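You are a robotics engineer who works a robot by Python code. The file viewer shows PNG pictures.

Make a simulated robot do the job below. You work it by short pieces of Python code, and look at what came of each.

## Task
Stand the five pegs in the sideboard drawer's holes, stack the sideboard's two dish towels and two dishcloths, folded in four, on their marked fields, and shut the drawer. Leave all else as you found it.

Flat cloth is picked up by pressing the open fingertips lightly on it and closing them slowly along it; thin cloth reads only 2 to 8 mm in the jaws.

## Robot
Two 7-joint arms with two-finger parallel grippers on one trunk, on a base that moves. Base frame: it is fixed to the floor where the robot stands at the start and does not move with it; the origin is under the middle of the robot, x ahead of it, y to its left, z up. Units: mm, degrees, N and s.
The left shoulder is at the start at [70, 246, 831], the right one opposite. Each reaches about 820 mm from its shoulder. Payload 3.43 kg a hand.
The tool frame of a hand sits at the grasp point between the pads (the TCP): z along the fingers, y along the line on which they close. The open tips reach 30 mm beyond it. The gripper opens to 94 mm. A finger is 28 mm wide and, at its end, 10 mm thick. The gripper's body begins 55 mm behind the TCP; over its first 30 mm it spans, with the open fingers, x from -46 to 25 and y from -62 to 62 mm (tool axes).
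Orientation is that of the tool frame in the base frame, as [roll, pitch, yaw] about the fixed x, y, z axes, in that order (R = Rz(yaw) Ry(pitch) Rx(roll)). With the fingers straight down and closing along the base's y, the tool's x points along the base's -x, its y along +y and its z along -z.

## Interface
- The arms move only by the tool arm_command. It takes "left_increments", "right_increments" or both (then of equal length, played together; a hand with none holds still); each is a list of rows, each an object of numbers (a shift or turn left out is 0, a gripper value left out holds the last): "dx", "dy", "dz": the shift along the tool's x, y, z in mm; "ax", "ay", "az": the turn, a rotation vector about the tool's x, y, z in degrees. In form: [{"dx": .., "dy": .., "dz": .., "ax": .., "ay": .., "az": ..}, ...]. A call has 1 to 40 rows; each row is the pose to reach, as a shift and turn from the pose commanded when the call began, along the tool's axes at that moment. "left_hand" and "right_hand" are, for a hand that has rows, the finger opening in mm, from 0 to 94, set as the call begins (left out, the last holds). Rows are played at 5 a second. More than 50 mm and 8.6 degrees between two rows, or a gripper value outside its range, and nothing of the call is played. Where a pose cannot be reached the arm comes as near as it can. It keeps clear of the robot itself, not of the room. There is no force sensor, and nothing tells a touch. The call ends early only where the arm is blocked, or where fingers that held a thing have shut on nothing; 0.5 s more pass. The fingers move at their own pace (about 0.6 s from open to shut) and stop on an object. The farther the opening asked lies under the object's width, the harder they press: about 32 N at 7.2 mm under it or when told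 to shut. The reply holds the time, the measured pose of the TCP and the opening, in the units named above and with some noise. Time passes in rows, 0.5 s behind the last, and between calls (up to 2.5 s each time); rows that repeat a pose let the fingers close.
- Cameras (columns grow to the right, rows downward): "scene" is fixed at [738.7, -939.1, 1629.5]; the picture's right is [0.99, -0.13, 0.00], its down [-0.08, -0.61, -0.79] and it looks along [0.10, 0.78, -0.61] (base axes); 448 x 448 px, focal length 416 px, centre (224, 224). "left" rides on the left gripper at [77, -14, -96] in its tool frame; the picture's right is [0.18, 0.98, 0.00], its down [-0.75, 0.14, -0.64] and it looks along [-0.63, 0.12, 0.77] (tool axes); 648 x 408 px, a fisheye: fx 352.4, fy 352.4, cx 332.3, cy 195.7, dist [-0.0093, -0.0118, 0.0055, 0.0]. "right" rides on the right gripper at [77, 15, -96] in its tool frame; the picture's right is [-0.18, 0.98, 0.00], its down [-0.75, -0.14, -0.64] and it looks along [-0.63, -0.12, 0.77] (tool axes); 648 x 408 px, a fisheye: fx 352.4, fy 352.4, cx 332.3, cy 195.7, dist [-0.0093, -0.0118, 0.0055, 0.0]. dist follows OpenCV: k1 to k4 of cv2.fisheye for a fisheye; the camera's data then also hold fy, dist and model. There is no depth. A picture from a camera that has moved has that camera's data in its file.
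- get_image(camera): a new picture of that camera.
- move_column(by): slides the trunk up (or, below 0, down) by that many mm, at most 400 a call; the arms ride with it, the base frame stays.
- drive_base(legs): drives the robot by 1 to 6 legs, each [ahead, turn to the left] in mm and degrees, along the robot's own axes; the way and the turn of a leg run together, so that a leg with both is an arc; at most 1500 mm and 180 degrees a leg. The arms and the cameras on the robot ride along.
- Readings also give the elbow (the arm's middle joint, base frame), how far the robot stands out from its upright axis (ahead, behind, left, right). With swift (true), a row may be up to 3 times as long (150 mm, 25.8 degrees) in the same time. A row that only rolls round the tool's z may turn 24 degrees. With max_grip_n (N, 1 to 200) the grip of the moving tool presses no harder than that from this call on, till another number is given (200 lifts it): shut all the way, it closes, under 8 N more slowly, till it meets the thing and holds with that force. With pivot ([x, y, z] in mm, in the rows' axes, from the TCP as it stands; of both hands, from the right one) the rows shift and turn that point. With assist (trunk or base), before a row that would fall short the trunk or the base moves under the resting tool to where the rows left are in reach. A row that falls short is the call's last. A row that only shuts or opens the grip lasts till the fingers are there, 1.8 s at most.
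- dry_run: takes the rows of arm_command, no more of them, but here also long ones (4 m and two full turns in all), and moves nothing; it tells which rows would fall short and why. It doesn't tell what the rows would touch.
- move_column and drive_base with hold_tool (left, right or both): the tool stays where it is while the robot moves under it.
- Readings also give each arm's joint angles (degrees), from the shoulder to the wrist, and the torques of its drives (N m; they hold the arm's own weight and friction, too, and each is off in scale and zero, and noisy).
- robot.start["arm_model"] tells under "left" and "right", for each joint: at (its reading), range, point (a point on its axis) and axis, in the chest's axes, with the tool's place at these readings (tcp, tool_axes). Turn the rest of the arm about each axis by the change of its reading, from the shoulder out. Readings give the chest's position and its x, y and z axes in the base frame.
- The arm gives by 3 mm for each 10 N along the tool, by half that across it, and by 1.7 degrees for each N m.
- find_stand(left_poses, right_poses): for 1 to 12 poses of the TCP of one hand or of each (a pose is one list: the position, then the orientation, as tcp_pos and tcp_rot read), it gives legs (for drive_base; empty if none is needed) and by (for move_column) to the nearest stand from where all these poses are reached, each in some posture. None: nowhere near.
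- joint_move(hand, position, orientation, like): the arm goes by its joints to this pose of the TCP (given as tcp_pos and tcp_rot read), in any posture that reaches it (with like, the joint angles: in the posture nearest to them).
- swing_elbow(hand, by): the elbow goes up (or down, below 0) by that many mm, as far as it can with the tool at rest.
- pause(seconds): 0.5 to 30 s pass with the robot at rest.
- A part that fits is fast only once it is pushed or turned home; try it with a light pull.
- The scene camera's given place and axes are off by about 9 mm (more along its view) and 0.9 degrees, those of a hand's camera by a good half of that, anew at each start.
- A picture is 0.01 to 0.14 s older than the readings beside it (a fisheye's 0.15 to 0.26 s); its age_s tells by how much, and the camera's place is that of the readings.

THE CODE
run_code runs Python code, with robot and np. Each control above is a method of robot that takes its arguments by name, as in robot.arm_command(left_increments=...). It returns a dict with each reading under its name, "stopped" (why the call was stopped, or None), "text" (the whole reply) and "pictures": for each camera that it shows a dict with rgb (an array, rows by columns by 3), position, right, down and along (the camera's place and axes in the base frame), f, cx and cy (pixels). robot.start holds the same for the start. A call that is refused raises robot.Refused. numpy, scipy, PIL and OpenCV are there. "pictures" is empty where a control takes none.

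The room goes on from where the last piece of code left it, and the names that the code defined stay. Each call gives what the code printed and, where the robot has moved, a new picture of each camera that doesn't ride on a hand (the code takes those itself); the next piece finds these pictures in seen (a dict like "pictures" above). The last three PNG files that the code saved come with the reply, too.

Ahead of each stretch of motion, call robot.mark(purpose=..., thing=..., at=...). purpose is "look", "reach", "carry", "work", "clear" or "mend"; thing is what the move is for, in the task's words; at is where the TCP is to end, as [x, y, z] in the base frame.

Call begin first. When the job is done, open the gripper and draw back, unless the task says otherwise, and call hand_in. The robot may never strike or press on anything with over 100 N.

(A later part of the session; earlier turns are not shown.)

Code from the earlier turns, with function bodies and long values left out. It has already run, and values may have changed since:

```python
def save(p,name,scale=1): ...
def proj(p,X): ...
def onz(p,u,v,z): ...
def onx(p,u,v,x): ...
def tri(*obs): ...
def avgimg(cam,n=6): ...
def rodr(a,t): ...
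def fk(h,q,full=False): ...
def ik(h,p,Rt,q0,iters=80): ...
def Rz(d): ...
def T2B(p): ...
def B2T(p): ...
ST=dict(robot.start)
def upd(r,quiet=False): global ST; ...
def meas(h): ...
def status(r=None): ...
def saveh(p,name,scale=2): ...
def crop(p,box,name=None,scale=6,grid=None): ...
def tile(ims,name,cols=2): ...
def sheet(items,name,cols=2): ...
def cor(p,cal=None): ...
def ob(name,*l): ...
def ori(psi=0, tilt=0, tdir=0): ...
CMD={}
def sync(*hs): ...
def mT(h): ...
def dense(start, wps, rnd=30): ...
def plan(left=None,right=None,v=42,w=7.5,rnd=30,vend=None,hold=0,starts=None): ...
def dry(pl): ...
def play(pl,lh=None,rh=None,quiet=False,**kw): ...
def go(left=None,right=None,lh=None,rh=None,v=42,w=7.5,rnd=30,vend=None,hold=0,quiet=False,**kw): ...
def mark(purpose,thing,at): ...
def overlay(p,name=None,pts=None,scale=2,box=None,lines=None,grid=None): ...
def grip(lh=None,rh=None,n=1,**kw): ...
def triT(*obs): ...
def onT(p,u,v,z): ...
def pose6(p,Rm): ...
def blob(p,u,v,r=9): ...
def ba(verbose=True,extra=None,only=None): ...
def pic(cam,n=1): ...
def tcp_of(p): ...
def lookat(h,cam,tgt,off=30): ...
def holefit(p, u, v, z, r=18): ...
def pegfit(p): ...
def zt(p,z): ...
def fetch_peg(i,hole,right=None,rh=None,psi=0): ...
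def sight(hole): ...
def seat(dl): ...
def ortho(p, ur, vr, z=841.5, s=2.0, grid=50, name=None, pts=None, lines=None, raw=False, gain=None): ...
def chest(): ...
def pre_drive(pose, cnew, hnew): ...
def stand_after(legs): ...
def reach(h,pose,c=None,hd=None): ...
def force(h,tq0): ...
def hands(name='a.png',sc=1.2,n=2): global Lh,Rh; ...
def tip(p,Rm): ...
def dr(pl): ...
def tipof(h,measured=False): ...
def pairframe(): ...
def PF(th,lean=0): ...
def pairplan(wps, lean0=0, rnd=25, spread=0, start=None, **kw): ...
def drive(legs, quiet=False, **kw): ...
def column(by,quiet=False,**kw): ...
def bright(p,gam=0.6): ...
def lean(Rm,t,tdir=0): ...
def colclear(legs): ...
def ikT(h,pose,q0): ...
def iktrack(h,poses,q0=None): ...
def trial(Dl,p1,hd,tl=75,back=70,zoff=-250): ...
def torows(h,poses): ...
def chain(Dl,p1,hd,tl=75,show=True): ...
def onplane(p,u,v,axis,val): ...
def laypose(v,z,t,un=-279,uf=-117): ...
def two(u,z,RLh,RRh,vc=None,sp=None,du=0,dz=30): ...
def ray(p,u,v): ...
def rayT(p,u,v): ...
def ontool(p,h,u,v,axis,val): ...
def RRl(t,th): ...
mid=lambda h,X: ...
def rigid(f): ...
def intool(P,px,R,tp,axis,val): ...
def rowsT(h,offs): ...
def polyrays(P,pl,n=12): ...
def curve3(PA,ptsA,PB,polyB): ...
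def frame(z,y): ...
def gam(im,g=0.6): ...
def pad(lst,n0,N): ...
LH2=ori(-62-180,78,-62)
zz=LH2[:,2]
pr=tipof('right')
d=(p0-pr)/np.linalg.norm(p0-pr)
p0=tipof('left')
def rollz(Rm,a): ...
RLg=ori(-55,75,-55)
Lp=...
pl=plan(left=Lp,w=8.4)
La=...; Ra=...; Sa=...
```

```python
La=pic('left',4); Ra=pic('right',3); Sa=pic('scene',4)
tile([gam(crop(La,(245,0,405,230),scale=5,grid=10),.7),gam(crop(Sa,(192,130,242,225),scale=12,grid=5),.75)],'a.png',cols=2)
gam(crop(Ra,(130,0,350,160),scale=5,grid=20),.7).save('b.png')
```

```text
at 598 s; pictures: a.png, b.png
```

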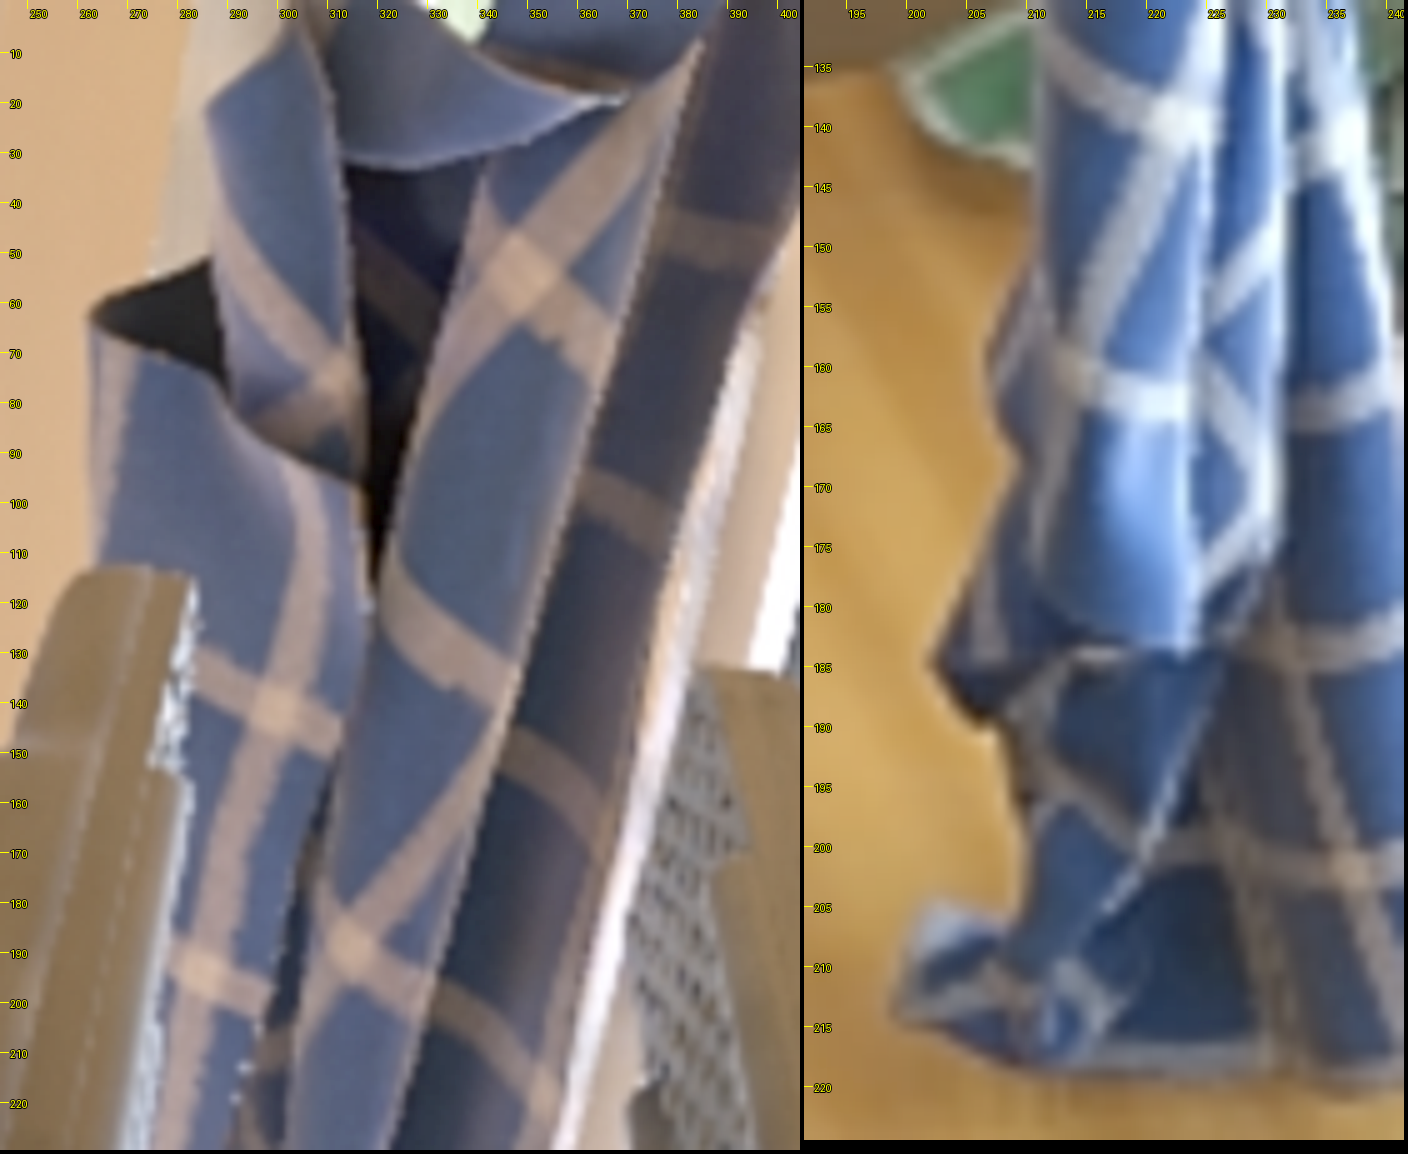

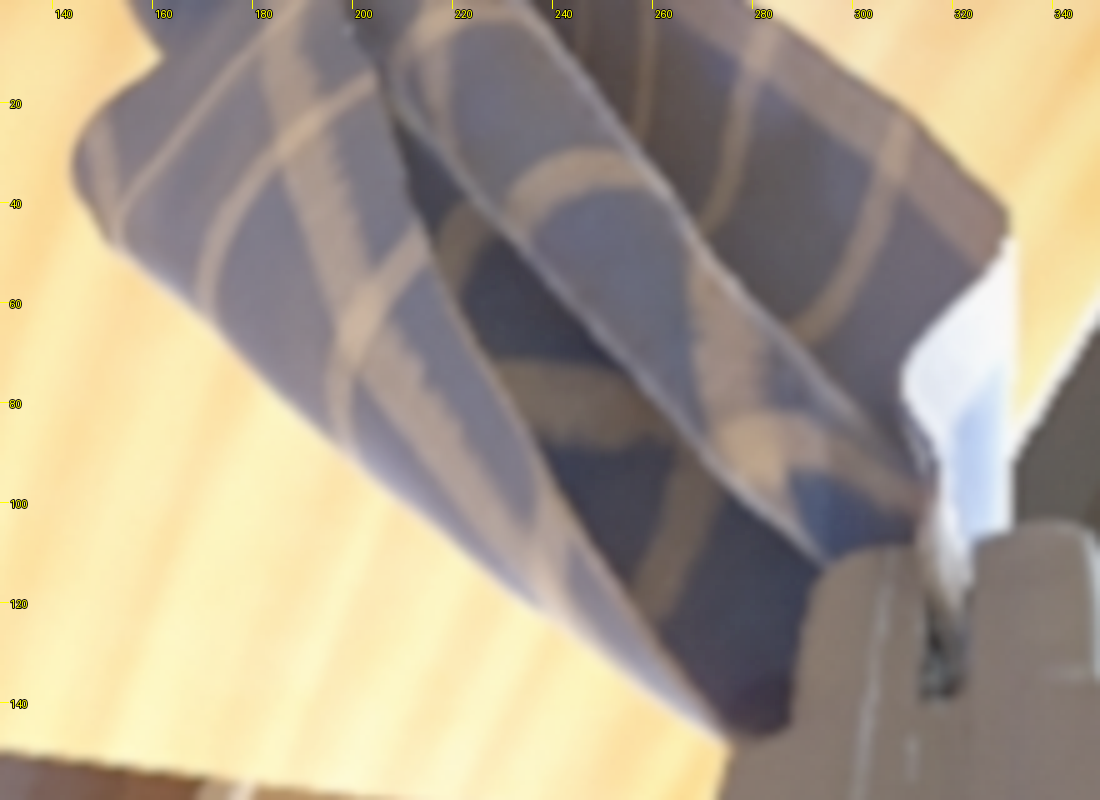

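```python
print('K2',triT((La,316,97),(Sa,207,160)),triT((La,316,97),(Sa,208,166)))
print('lobe',triT((La,263,62),(Sa,202,185)),triT((La,263,62),(Ra,145,30)),triT((Sa,202,185),(Ra,145,30)))
print('E4');curve3(La,[(316,97),(318,122),(312,148),(298,201),(290,228)],Ra,[(180,-40),(195,-8),(204,12),(214,45),(226,72),(238,95),(258,125),(275,148)])
for a in ((299,143),(286,194)):
    for b in ((200,62),(188,25),(238,108)): print(a,b,triT((La,*a),(Ra,*b)))
print('behind',[triT((La,311,77),(Sa,*q)) for q in ((207,160),(209,156))])
```

```text
K2 (array([ 150.9, -103.3, 1047.1]), [1.6, 1.6]) (array([ 152.2, -111.7, 1041.3]), [9.7, 9.7])
lobe (array([ 120. , -163.9, 1018.2]), [12.1, 12.1]) (array([ 137.6, -179.3, 1029.4]), [0.7, 0.7]) (array([ 125.3, -179.1, 1017.4]), [14.8, 14.8])
E4
(316, 97) [ 140.8  -88.9 1045.7] [0.1, 0.1] [180. -40.]
(318, 122) [ 168.9 -116.1 1075.1] [0.1, 0.1] [196.5  -4.7]
(312, 148) [ 169.3 -118.9 1102.1] [0.1, 0.1] [200.2   3.7]
(298, 201) [ 159.4 -114.8 1156.1] [0.1, 0.1] [203.2  10.3]
(290, 228) [ 149.6 -108.2 1181.9] [0.0, 0.0] [201.8   7. ]
(299, 143) (200, 62) (array([ 190.8, -171.8, 1116. ]), [0.6, 0.6])
(299, 143) (188, 25) (array([ 167.6, -141.4, 1104.2]), [1.6, 1.6])
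(299, 143) (238, 108) (array([ 233.4, -209.9, 1134.9]), [11.7, 11.7])
(286, 194) (200, 62) (array([ 171.7, -154.6, 1169.1]), [0.0, 0.0])
(286, 194) (188, 25) (array([ 153.6, -130.2, 1154.6]), [0.9, 0.9])
(286, 194) (238, 108) (array([ 204.2, -183.7, 1191.1]), [10.1, 10.1])
behind [(array([ 148.5, -104.4, 1038.2]), [7.3, 7.3]), (array([ 153. , -105.4, 1043.9]), [13.3, 13.3])]
at 598 s; pictures: none, as the robot has not moved
```

```python
o,_=rayT(La,300,100); print('Lcam',np.round(o), 'Rcam',np.round(rayT(Ra,300,100)[0]))
for nm,px in (('K2',(316,97)),('t20 edge',(302,91)),('s300',(299,143)),('s240',(286,194)),('lobe',(263,62)),('behindX',(311,77)),('behind tip',(286,20))):
    o,d=rayT(La,*px)
    print(nm)
    for s in (260,290,320,350):
        p=o+d*s/np.hypot(*d[:2]); print('   ',np.round(p),np.round(proj(Ra,T2B(p))-[4,3]),np.round(proj(Sa,T2B(p))-[0,2]))
gam(crop(Sa,(195,40,250,200),scale=9,grid=10),.75).save('b.png')
```

```text
Lcam [ -32.  137. 1000.] Rcam [  76.  -65. 1442.]
K2
    [ 126.  -70. 1042.] [170. -65.] [196. 157.]
    [ 144.  -94. 1047.] [176. -39.] [204. 158.]
    [ 163. -117. 1052.] [183. -13.] [213. 160.]
    [ 181. -141. 1056.] [189.  13.] [222. 161.]
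t20 edge
    [ 117.  -76. 1039.] [160. -62.] [193. 159.]
    [ 135. -101. 1044.] [165. -36.] [202. 161.]
    [ 152. -125. 1048.] [170. -10.] [210. 163.]
    [ 169. -150. 1053.] [176.  16.] [219. 164.]
s300
    [ 121.  -74. 1079.] [167. -61.] [194. 146.]
    [ 138.  -98. 1088.] [173. -31.] [202. 146.]
    [ 156. -122. 1098.] [181.  -1.] [211. 146.]
    [ 173. -147. 1107.] [188.  30.] [220. 146.]
s240
    [ 117.  -76. 1124.] [167. -57.] [192. 132.]
    [ 134. -101. 1138.] [174. -21.] [201. 130.]
    [ 151. -126. 1152.] [183.  16.] [209. 128.]
    [ 169. -150. 1167.] [193.  55.] [219. 126.]
lobe
    [  91.  -93. 1021.] [130. -56.] [186. 169.]
    [ 105. -119. 1024.] [132. -30.] [194. 172.]
    [ 119. -146. 1026.] [134.  -4.] [202. 175.]
    [ 133. -172. 1029.] [137.  21.] [210. 178.]
behindX
    [ 121.  -73. 1028.] [163. -64.] [195. 162.]
    [ 139.  -98. 1031.] [168. -39.] [203. 164.]
    [ 157. -122. 1034.] [174. -14.] [212. 166.]
    [ 174. -146. 1037.] [180.  11.] [220. 168.]
behind tip
    [101. -87. 988.] [140. -60.] [190. 177.]
    [ 116. -113.  987.] [142. -37.] [198. 181.]
    [ 131. -139.  986.] [145. -14.] [205. 185.]
    [ 147. -164.  984.] [148.   8.] [214. 189.]
at 598 s; pictures: b.png
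```

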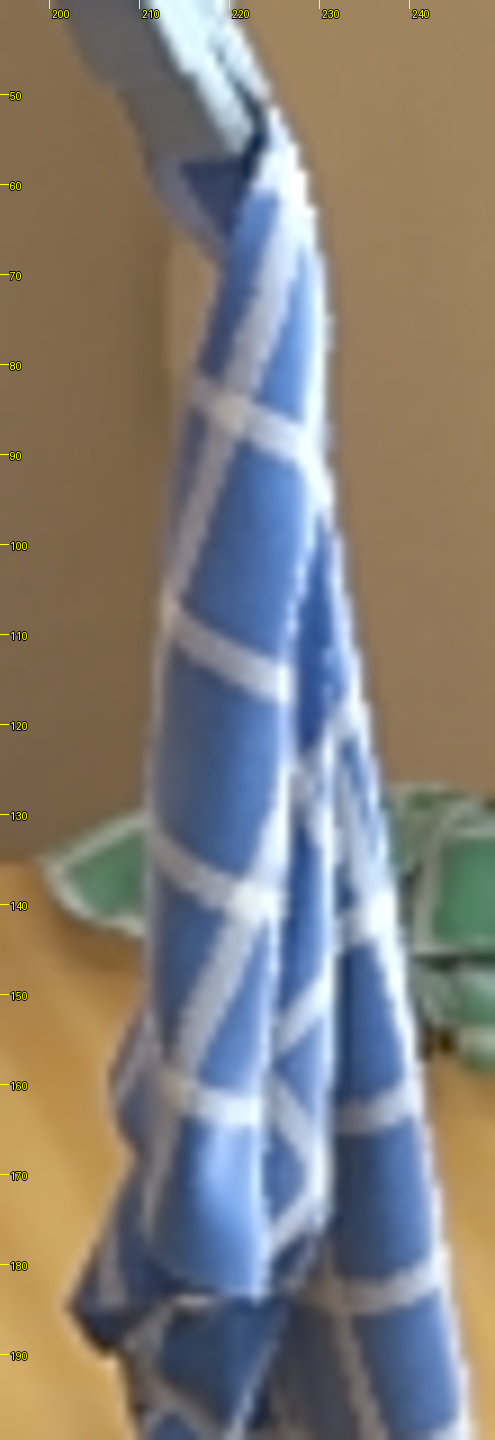

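```python
R7=ori(55,20,10)
Rp=[tip([178,-118,1335],ori(5,25,15)),tip([178,-120,1335],R7)]
print(iktrack('right',Rp))
pl=plan(right=Rp,w=9,hold=1)
if dr(pl):
    mark('work','blue towel',[178,-120,1335])
    r=play(pl)
    La=pic('left',4); Ra=pic('right',3); Sa=pic('scene',4)
    tile([gam(crop(La,(225,0,405,230),scale=5,grid=10),.7),gam(crop(Sa,(185,110,255,235),scale=9,grid=10),.75)],'a.png',cols=2)
    gam(overlay(Ra,scale=1.6),.7).save('b.png')
```

```text
[([159, 0, 40, 75, -3, -78, 58], 0), ([149, 4, 51, 68, -10, -92, 18], 0)]
15 rows: every row is in reach
left T [  45.4   53.2 1052.1] z [0.56, -0.79, -0.26] y [0.82, 0.58, 0.0] gap 40.0 q [142, 52, -3, 134, -102, 45, -18]
right T [ 169.  -122.  1362.5] z [0.34, 0.06, -0.94] y [-0.78, 0.58, -0.25] gap 2.0 q [149, 4, 51, 68, -10, -92, 18]
t 601.6 chest T [-376.7 -119.4 1253.3] hd 0.66
rows 15 err {'right': array([ 1.1, -0.3, -0.7])} {'right': np.float64(0.36)}
at 602 s; pictures: scene, a.png, b.png
```

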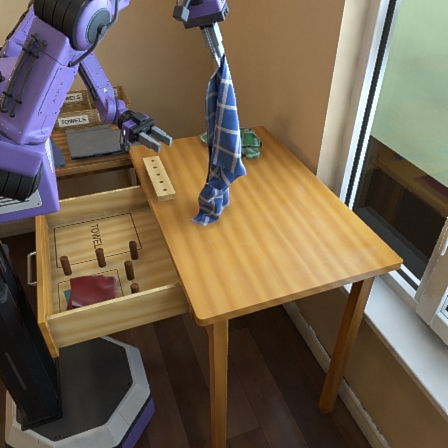

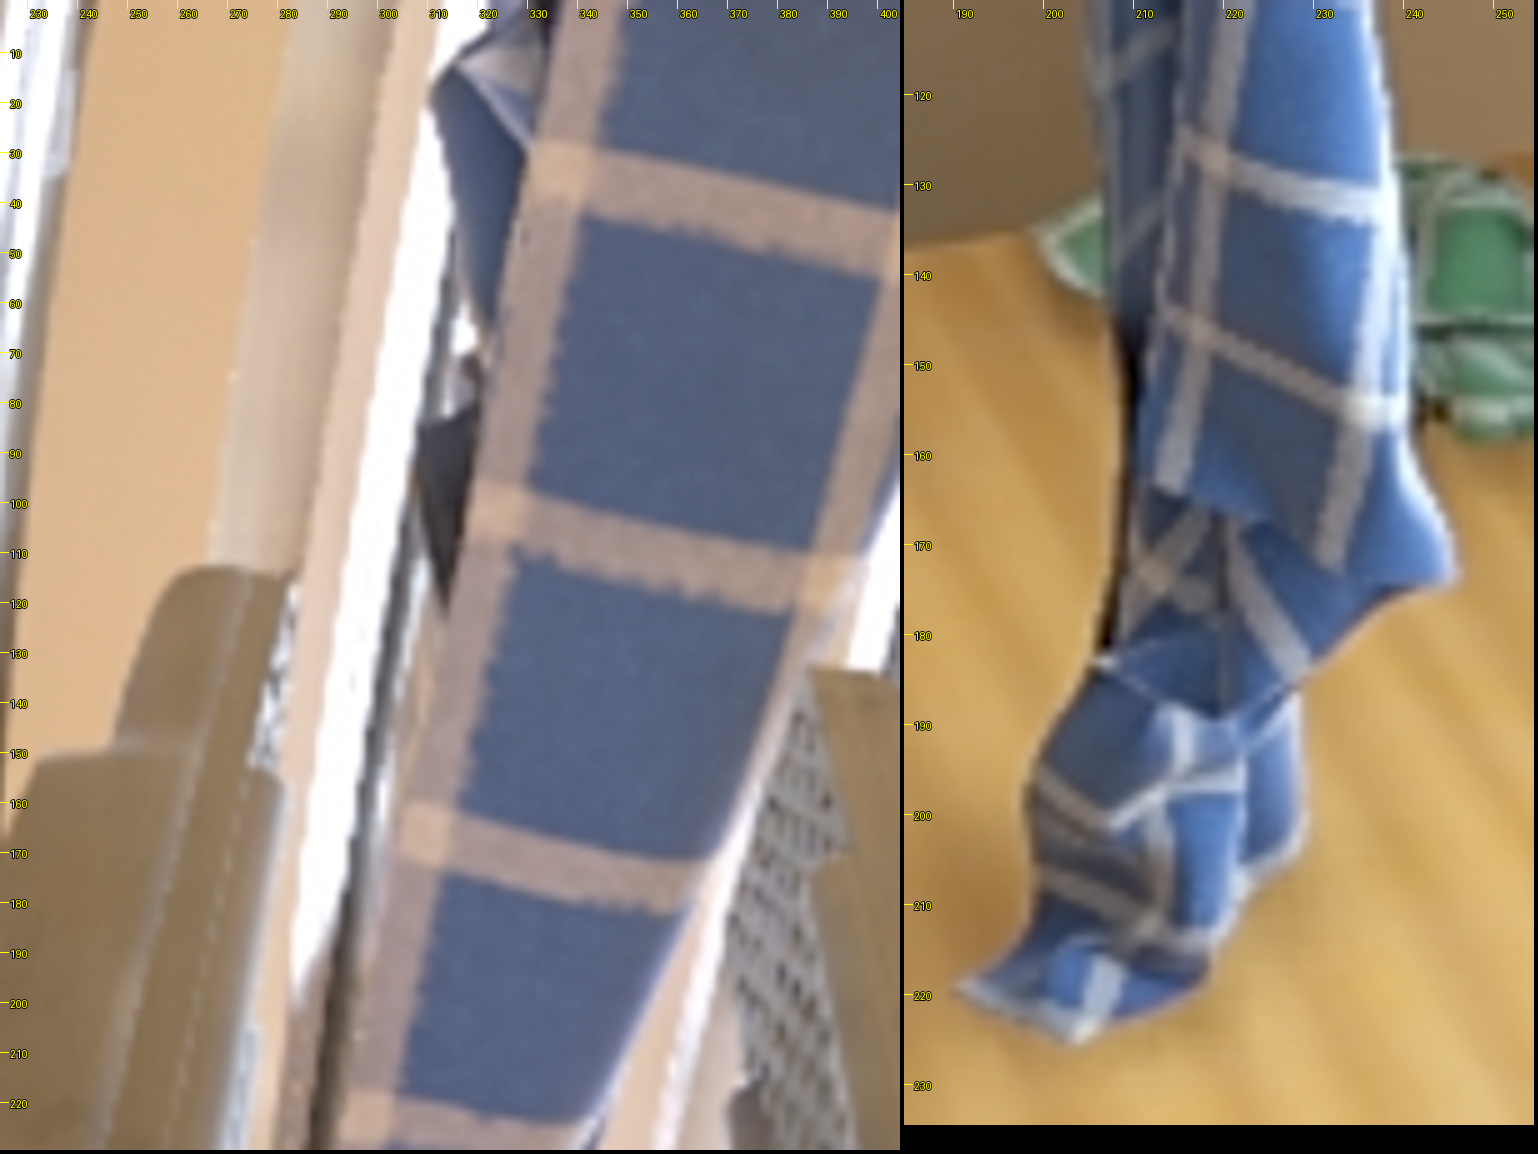

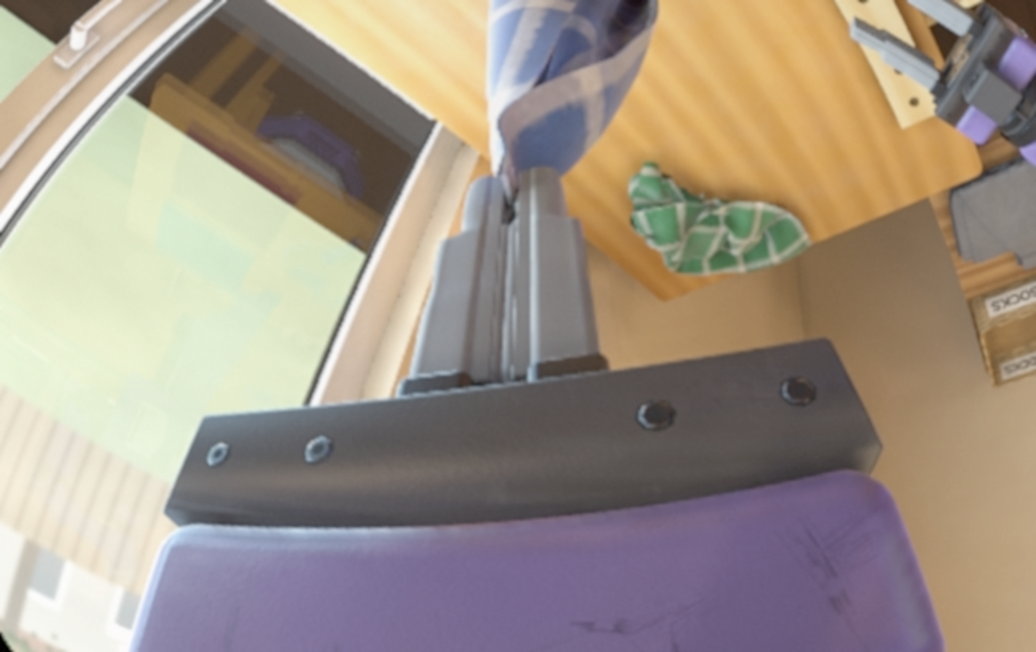

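```python
print('K2',triT((La,307,84),(Sa,210,163)))
print('K2b',triT((La,307,84),(Sa,214,164)))
print('s300',triT((La,304,135),(Sa,212.5,144)))
print('lobe',triT((La,318,70),(Sa,245,174)))
print('border');curve3(La,[(329,33),(318,102),(305,165),(294,222)],Sa,[(205,100),(206,130),(208,150),(208,175),(206,183)])
print('corner',triT((La,310,17),(Sa,205,183)))
gam(crop(Sa,(195,40,255,200),scale=9,grid=10),.75).save('b.png')
```

```text
K2 (array([ 153.6, -119.7, 1041.9]), [1.8, 1.8])
K2b (array([ 161.5, -131. , 1043.4]), [1.6, 1.6])
s300 (array([ 161.8, -120.6, 1095. ]), [5.8, 5.8])
lobe (array([ 225.4, -202. , 1037.2]), [2.3, 2.3])
border
(329, 33) [ 152.6 -101.4  992.2] [0.3, 0.3] [207.8 175.7]
(318, 102) [ 154.4 -101.  1053.8] [1.4, 1.4] [208.  156.2]
(305, 165) [ 152.  -102.4 1111.6] [0.0, 0.0] [206.8 138.3]
(294, 222) [ 149.8 -102.9 1172. ] [0.2, 0.2] [205.6 117.5]
corner (array([ 139.5, -115.5,  979.8]), [1.2, 1.2])
at 602 s; pictures: b.png
```

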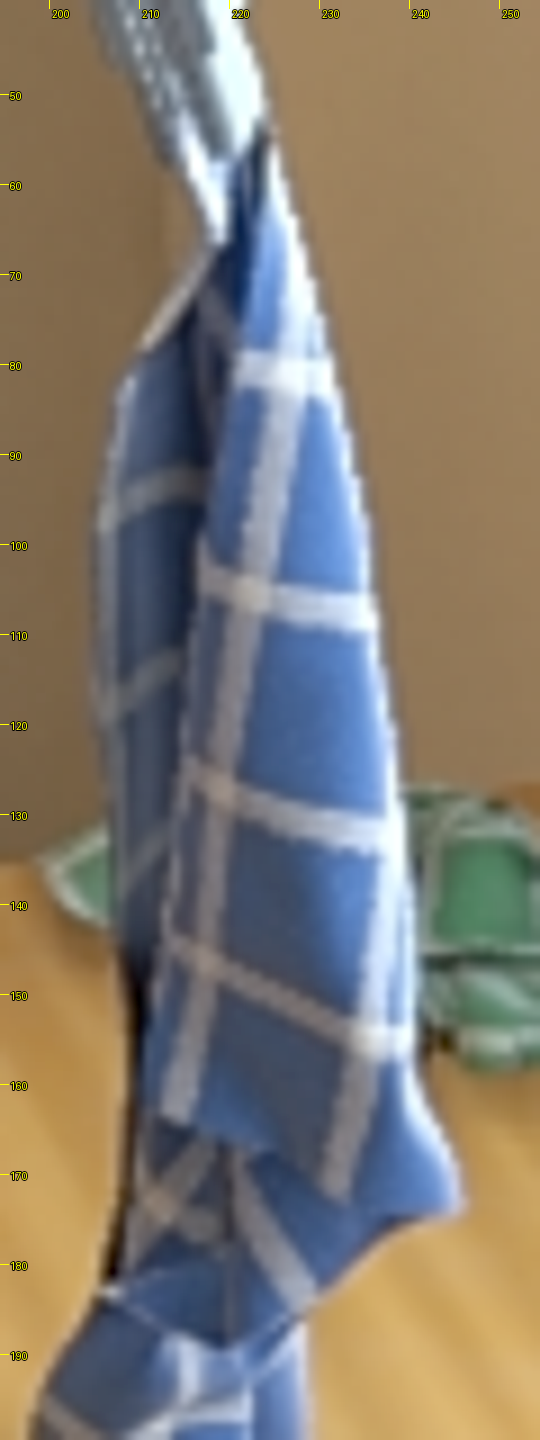

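```python
LK=ori(-25,76,-25); zz=LK[:,2]
E=np.array([157,-122,1068.])
pl=plan(left=[tip(E-75*zz,LK)],v=35)
if dr(pl):
    mark('reach','blue towel second corner',list(E+25*zz))
    r=play(pl,lh=30)
    Lb=pic('left',4); Sb=pic('scene',3)
    tile([gam(crop(Lb,(245,0,425,230),scale=5,grid=10),.7),gam(crop(Sb,(175,110,255,235),scale=9,grid=10),.75)],'a.png',cols=2)
```

```text
6 rows: every row is in reach
left T [  65.8  -79.4 1093. ] z [0.88, -0.41, -0.24] y [0.42, 0.91, 0.0] gap 30.1 q [122, 24, 39, 140, -30, 88, -72]
right T [ 168.7 -122.4 1363.4] z [0.34, 0.06, -0.94] y [-0.78, 0.58, -0.25] gap 2.0 q [150, 4, 51, 68, -10, -92, 18]
t 604.3 chest T [-376.6 -119.9 1253.2] hd 0.66
rows 6 err {'left': array([ 1.2, -0.5, -0.4])} {'left': np.float64(0.2)}
at 604 s; pictures: scene, a.png
```

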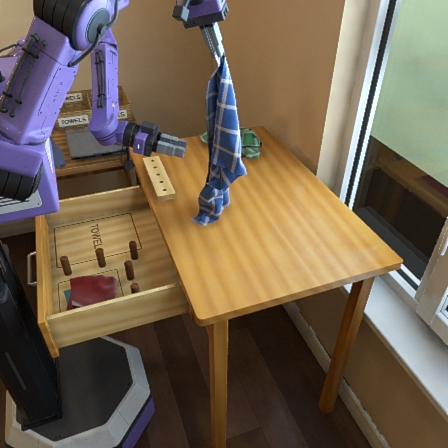

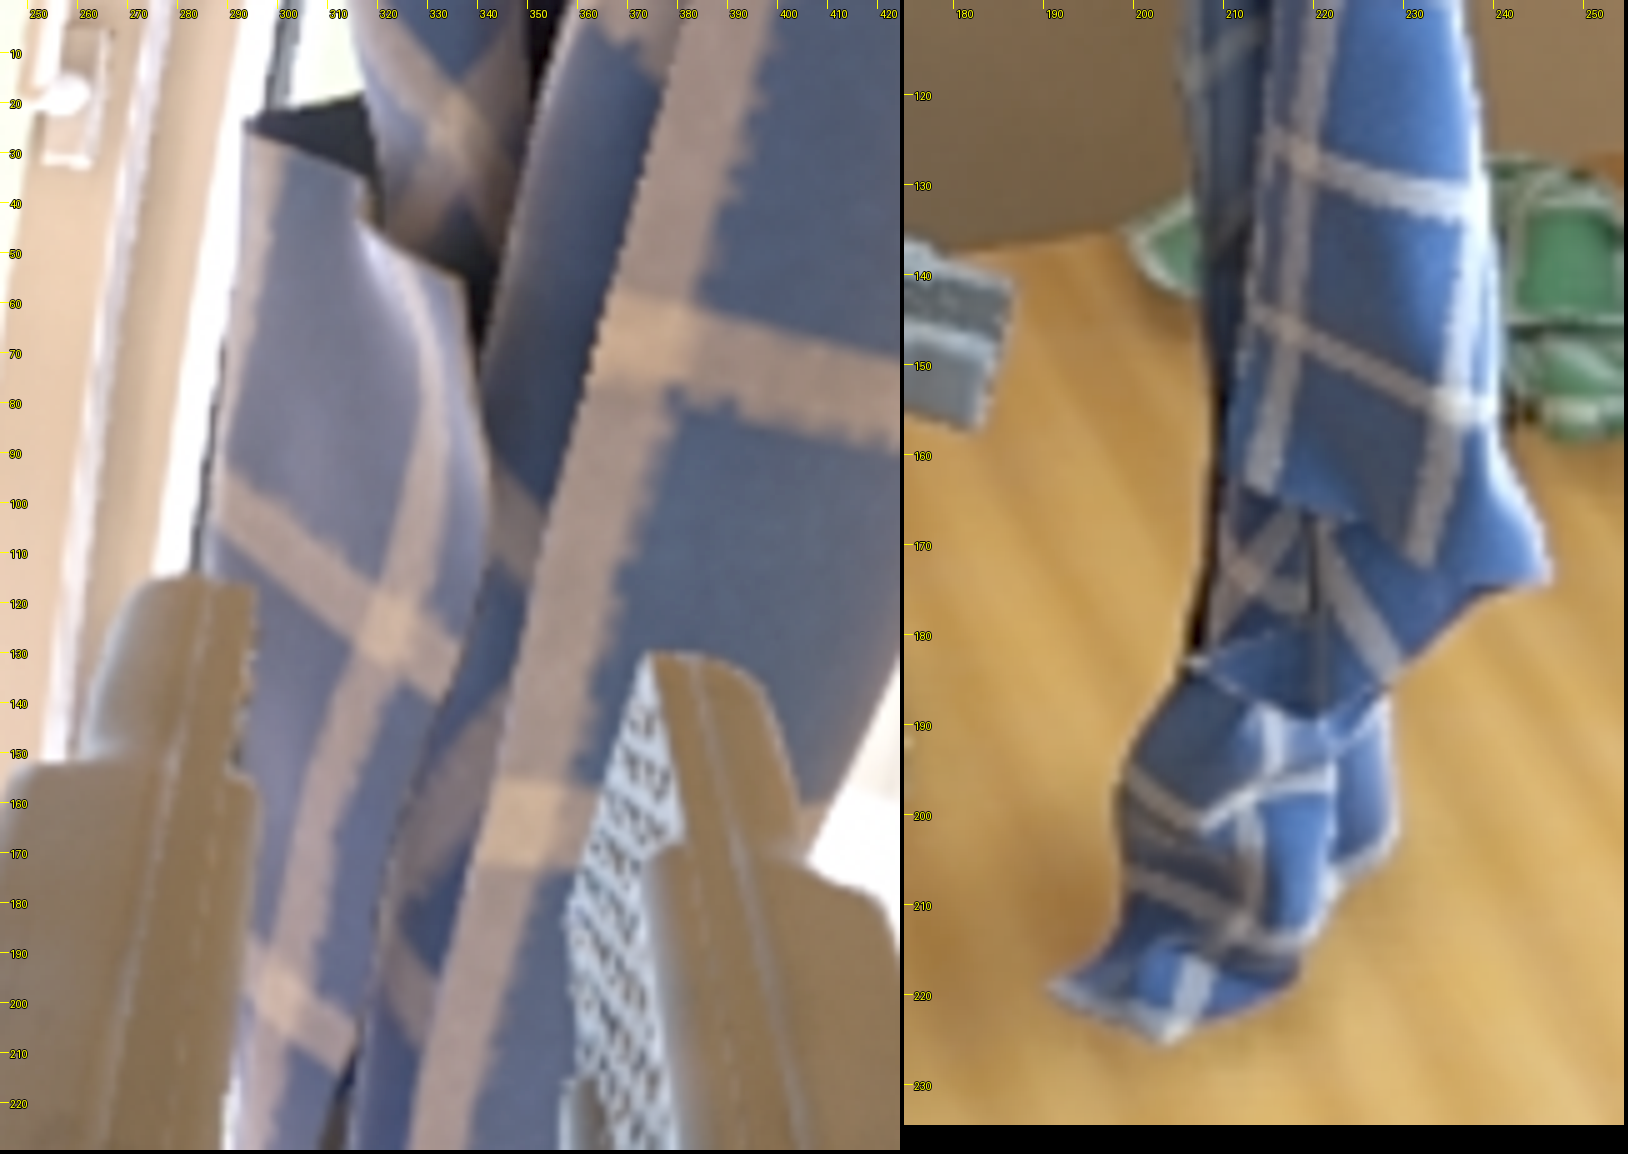

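```python
print('K2',triT((Lb,336,55),(La,307,84)),triT((Lb,336,55),(Sb,210,163)))
print('t20 edge',triT((Lb,324,50),(Sb,213.5,164)))
print('s300 t20',triT((Lb,321,125),(Sb,217.5,146.5)))
print('s300 edge',triT((Lb,334,135),(Sb,212.5,144)),triT((Lb,334,135),(La,304,135)))
print('s300 t80',triT((Lb,286,97),(Sb,234,155)))
print('t80 edge',triT((Lb,293,25),(Sb,231,172)),triT((Lb,316,37),(Sb,222,167)))
print('behindX',triT((Lb,335,25),(Sb,212.5,173)))
print('border',triT((Lb,361,67),(La,318,102)),triT((Lb,341,163),(La,305,165)))
```

```text
K2 (array([ 153.4, -120.3, 1044.8]), [4.4, 4.4]) (array([ 153.5, -120.8, 1047.1]), [2.3, 2.3])
t20 edge (array([ 160.4, -131.1, 1046.8]), [1.2, 1.2])
s300 t20 (array([ 173. , -129. , 1097.4]), [1.1, 1.1])
s300 edge (array([ 163.6, -115.1, 1099.3]), [0.6, 0.6]) (array([ 151.5, -111.2, 1091. ]), [5.1, 5.1])
s300 t80 (array([ 203.4, -174.7, 1090.1]), [2.1, 2.1])
t80 edge (array([ 196.3, -173.4, 1035.2]), [0.8, 0.8]) (array([ 180. , -146.4, 1040.6]), [0.3, 0.3])
behindX (array([ 158. , -129.7, 1024.9]), [7.5, 7.5])
border (array([ 156. , -104.1, 1053.1]), [0.0, 0.0]) (array([ 152.7, -103.3, 1112.3]), [0.2, 0.2])
at 604 s; pictures: none, as the robot has not moved
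```

```python
R8=ori(-2,30,58)
Rp=[tip([185,-135,1325],ori(25,24,40)),tip([160,-125,1305],R8),tip([92,-98,1295],R8)]
print(iktrack('right',Rp))
LK=ori(-75,76,-75)
Lp=[tip([65,-30,1065],ori(-45,76,-45)),tip([55,45,1030],LK)]
print(iktrack('left',Lp))
pl=plan(left=Lp,right=Rp,v=25,hold=2)
if dr(pl):
    mark('work','blue towel',[92,-98,1295])
    r=play(pl)
    La=pic('left',3); Sa=pic('scene',3); Ra=pic('right',2)
    tile([gam(overlay(La,scale=1.6),.7),gam(crop(Sa,(150,40,260,245),scale=5,grid=20),.8),gam(overlay(Ra,scale=1.4),.7)],'a.png',cols=2)
```

```text
[([151, 11, 46, 76, -5, -79, 37], 0), ([155, 16, 42, 87, 1, -66, 56], 0), ([164, 16, 44, 101, 0, -59, 61], 0)]
[([132, 49, 14, 142, -65, 51, -50], 1), ([134, 48, -1, 118, -142, 60, 6], 0)]
16 rows: every row is in reach
left T [  47.    72.9 1036.4] z [0.25, -0.94, -0.24] y [0.96, 0.26, -0.0] gap 30.1 q [134, 46, -1, 118, -140, 62, 4]
right T [  84.8 -110.6 1320.2] z [0.27, 0.42, -0.87] y [-0.03, 0.9, 0.43] gap 2.0 q [162, 18, 47, 101, -4, -60, 64]
t 607.6 chest T [-377.  -119.4 1253.2] hd 0.66
rows 16 err {'left': array([-0.5, -0.2, -0.9]), 'right': array([ 0.7,  0.1, -0.8])} {'left': np.float64(0.27), 'right': np.float64(0.43)}
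at 608 s; pictures: scene, a.png
```

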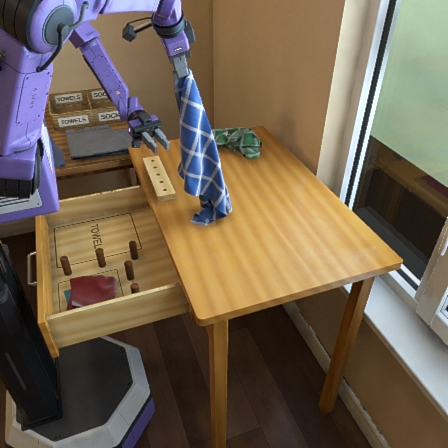

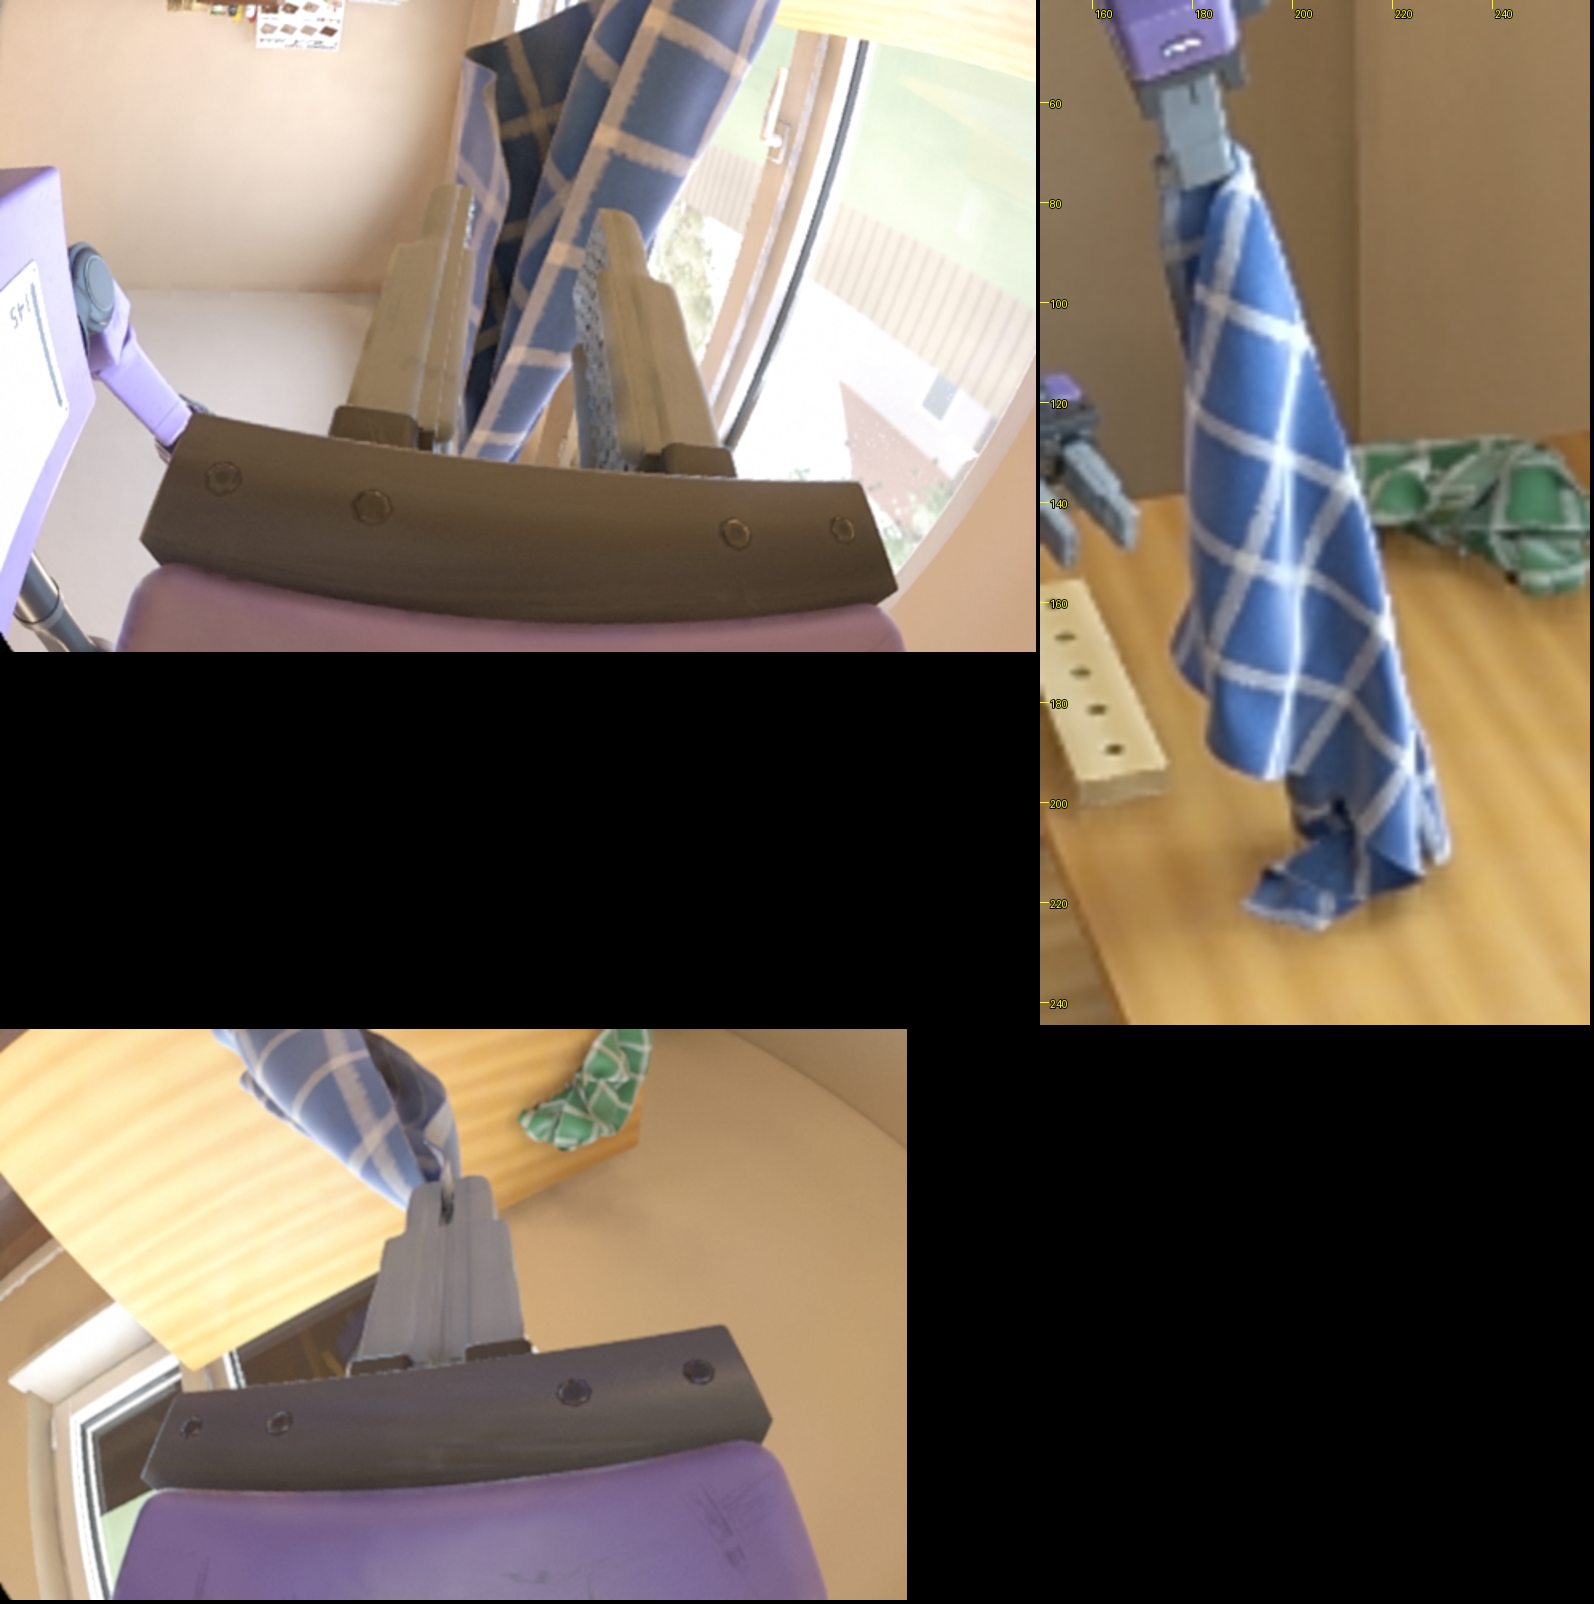

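```python
La=pic('left',4); Sa=pic('scene',5)
tile([gam(crop(La,(265,10,385,200),scale=6,grid=10),.7),gam(crop(Sa,(168,130,218,205),scale=14,grid=5),.75)],'a.png',cols=2)
```

```text
at 610 s; pictures: a.png
```

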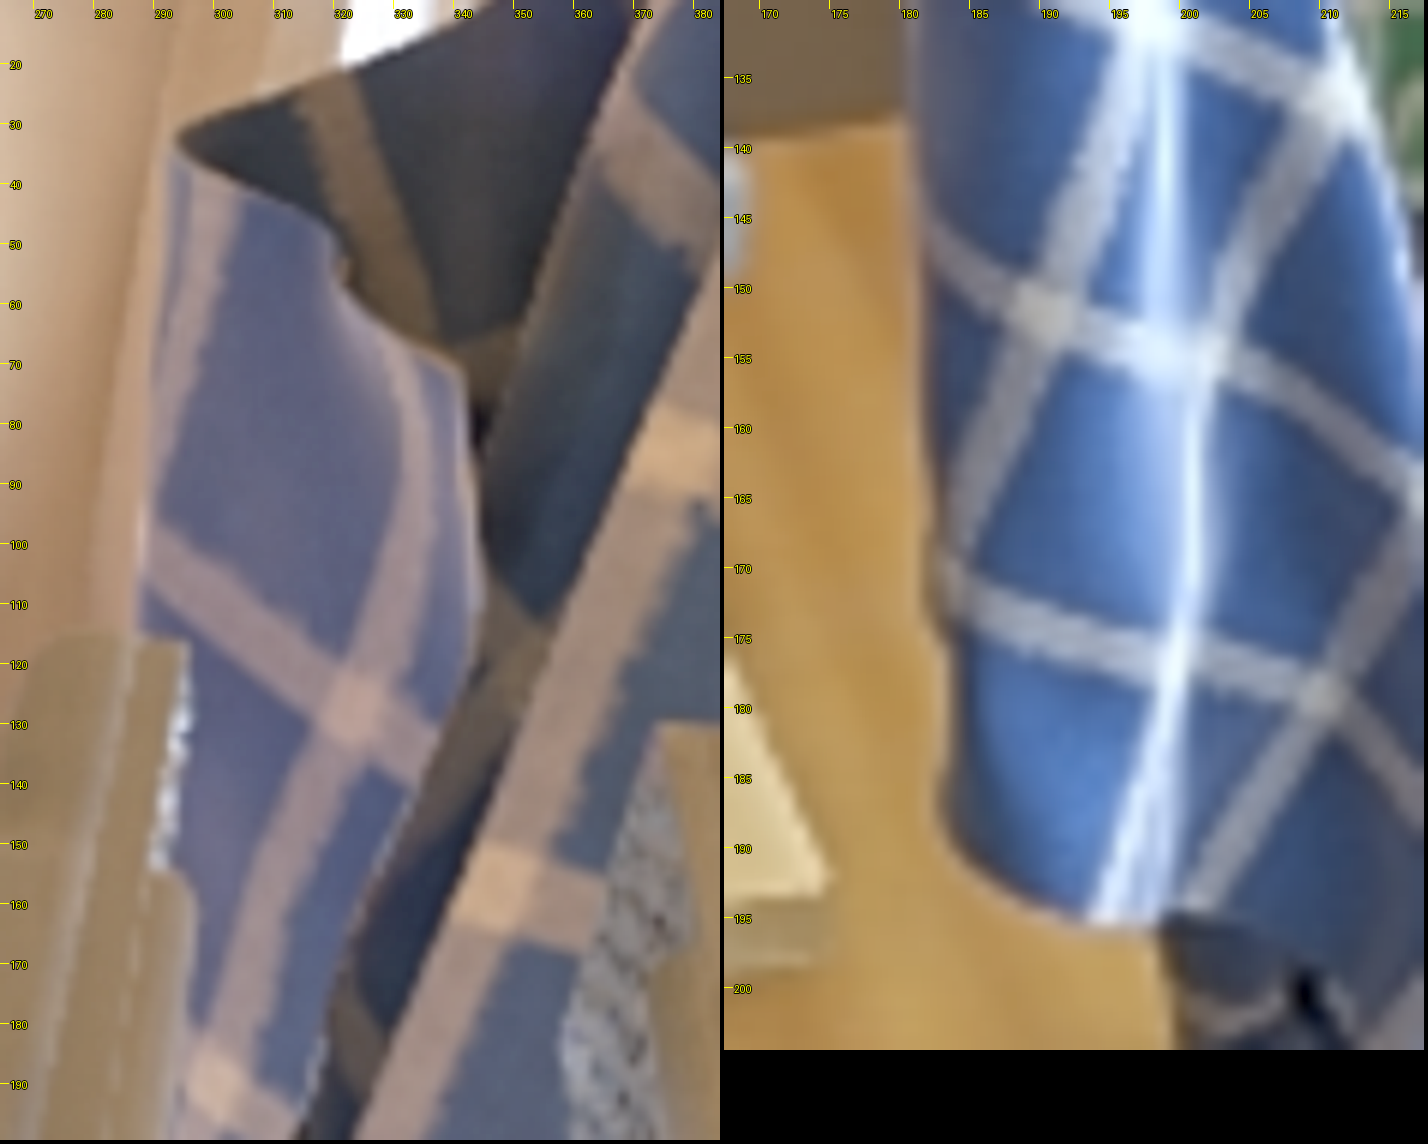

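```python
ims=[]
for i in range(6):
    P=pic('left',1); ims.append(gam(crop(P,(265,10,405,200),scale=2.2,grid=20),.7))
    robot.pause(seconds=0.5) if i<3 else None
tile(ims,'a.png',cols=6)
La=pic('left',3); Sa=pic('scene',4); Ra=pic('right',3)
tile([gam(crop(Sa,(160,60,240,235),scale=6,grid=10),.75),gam(crop(Ra,(150,0,350,150),scale=5,grid=20),.7)],'b.png')
```

```text
at 613 s; pictures: scene, a.png, b.png
```

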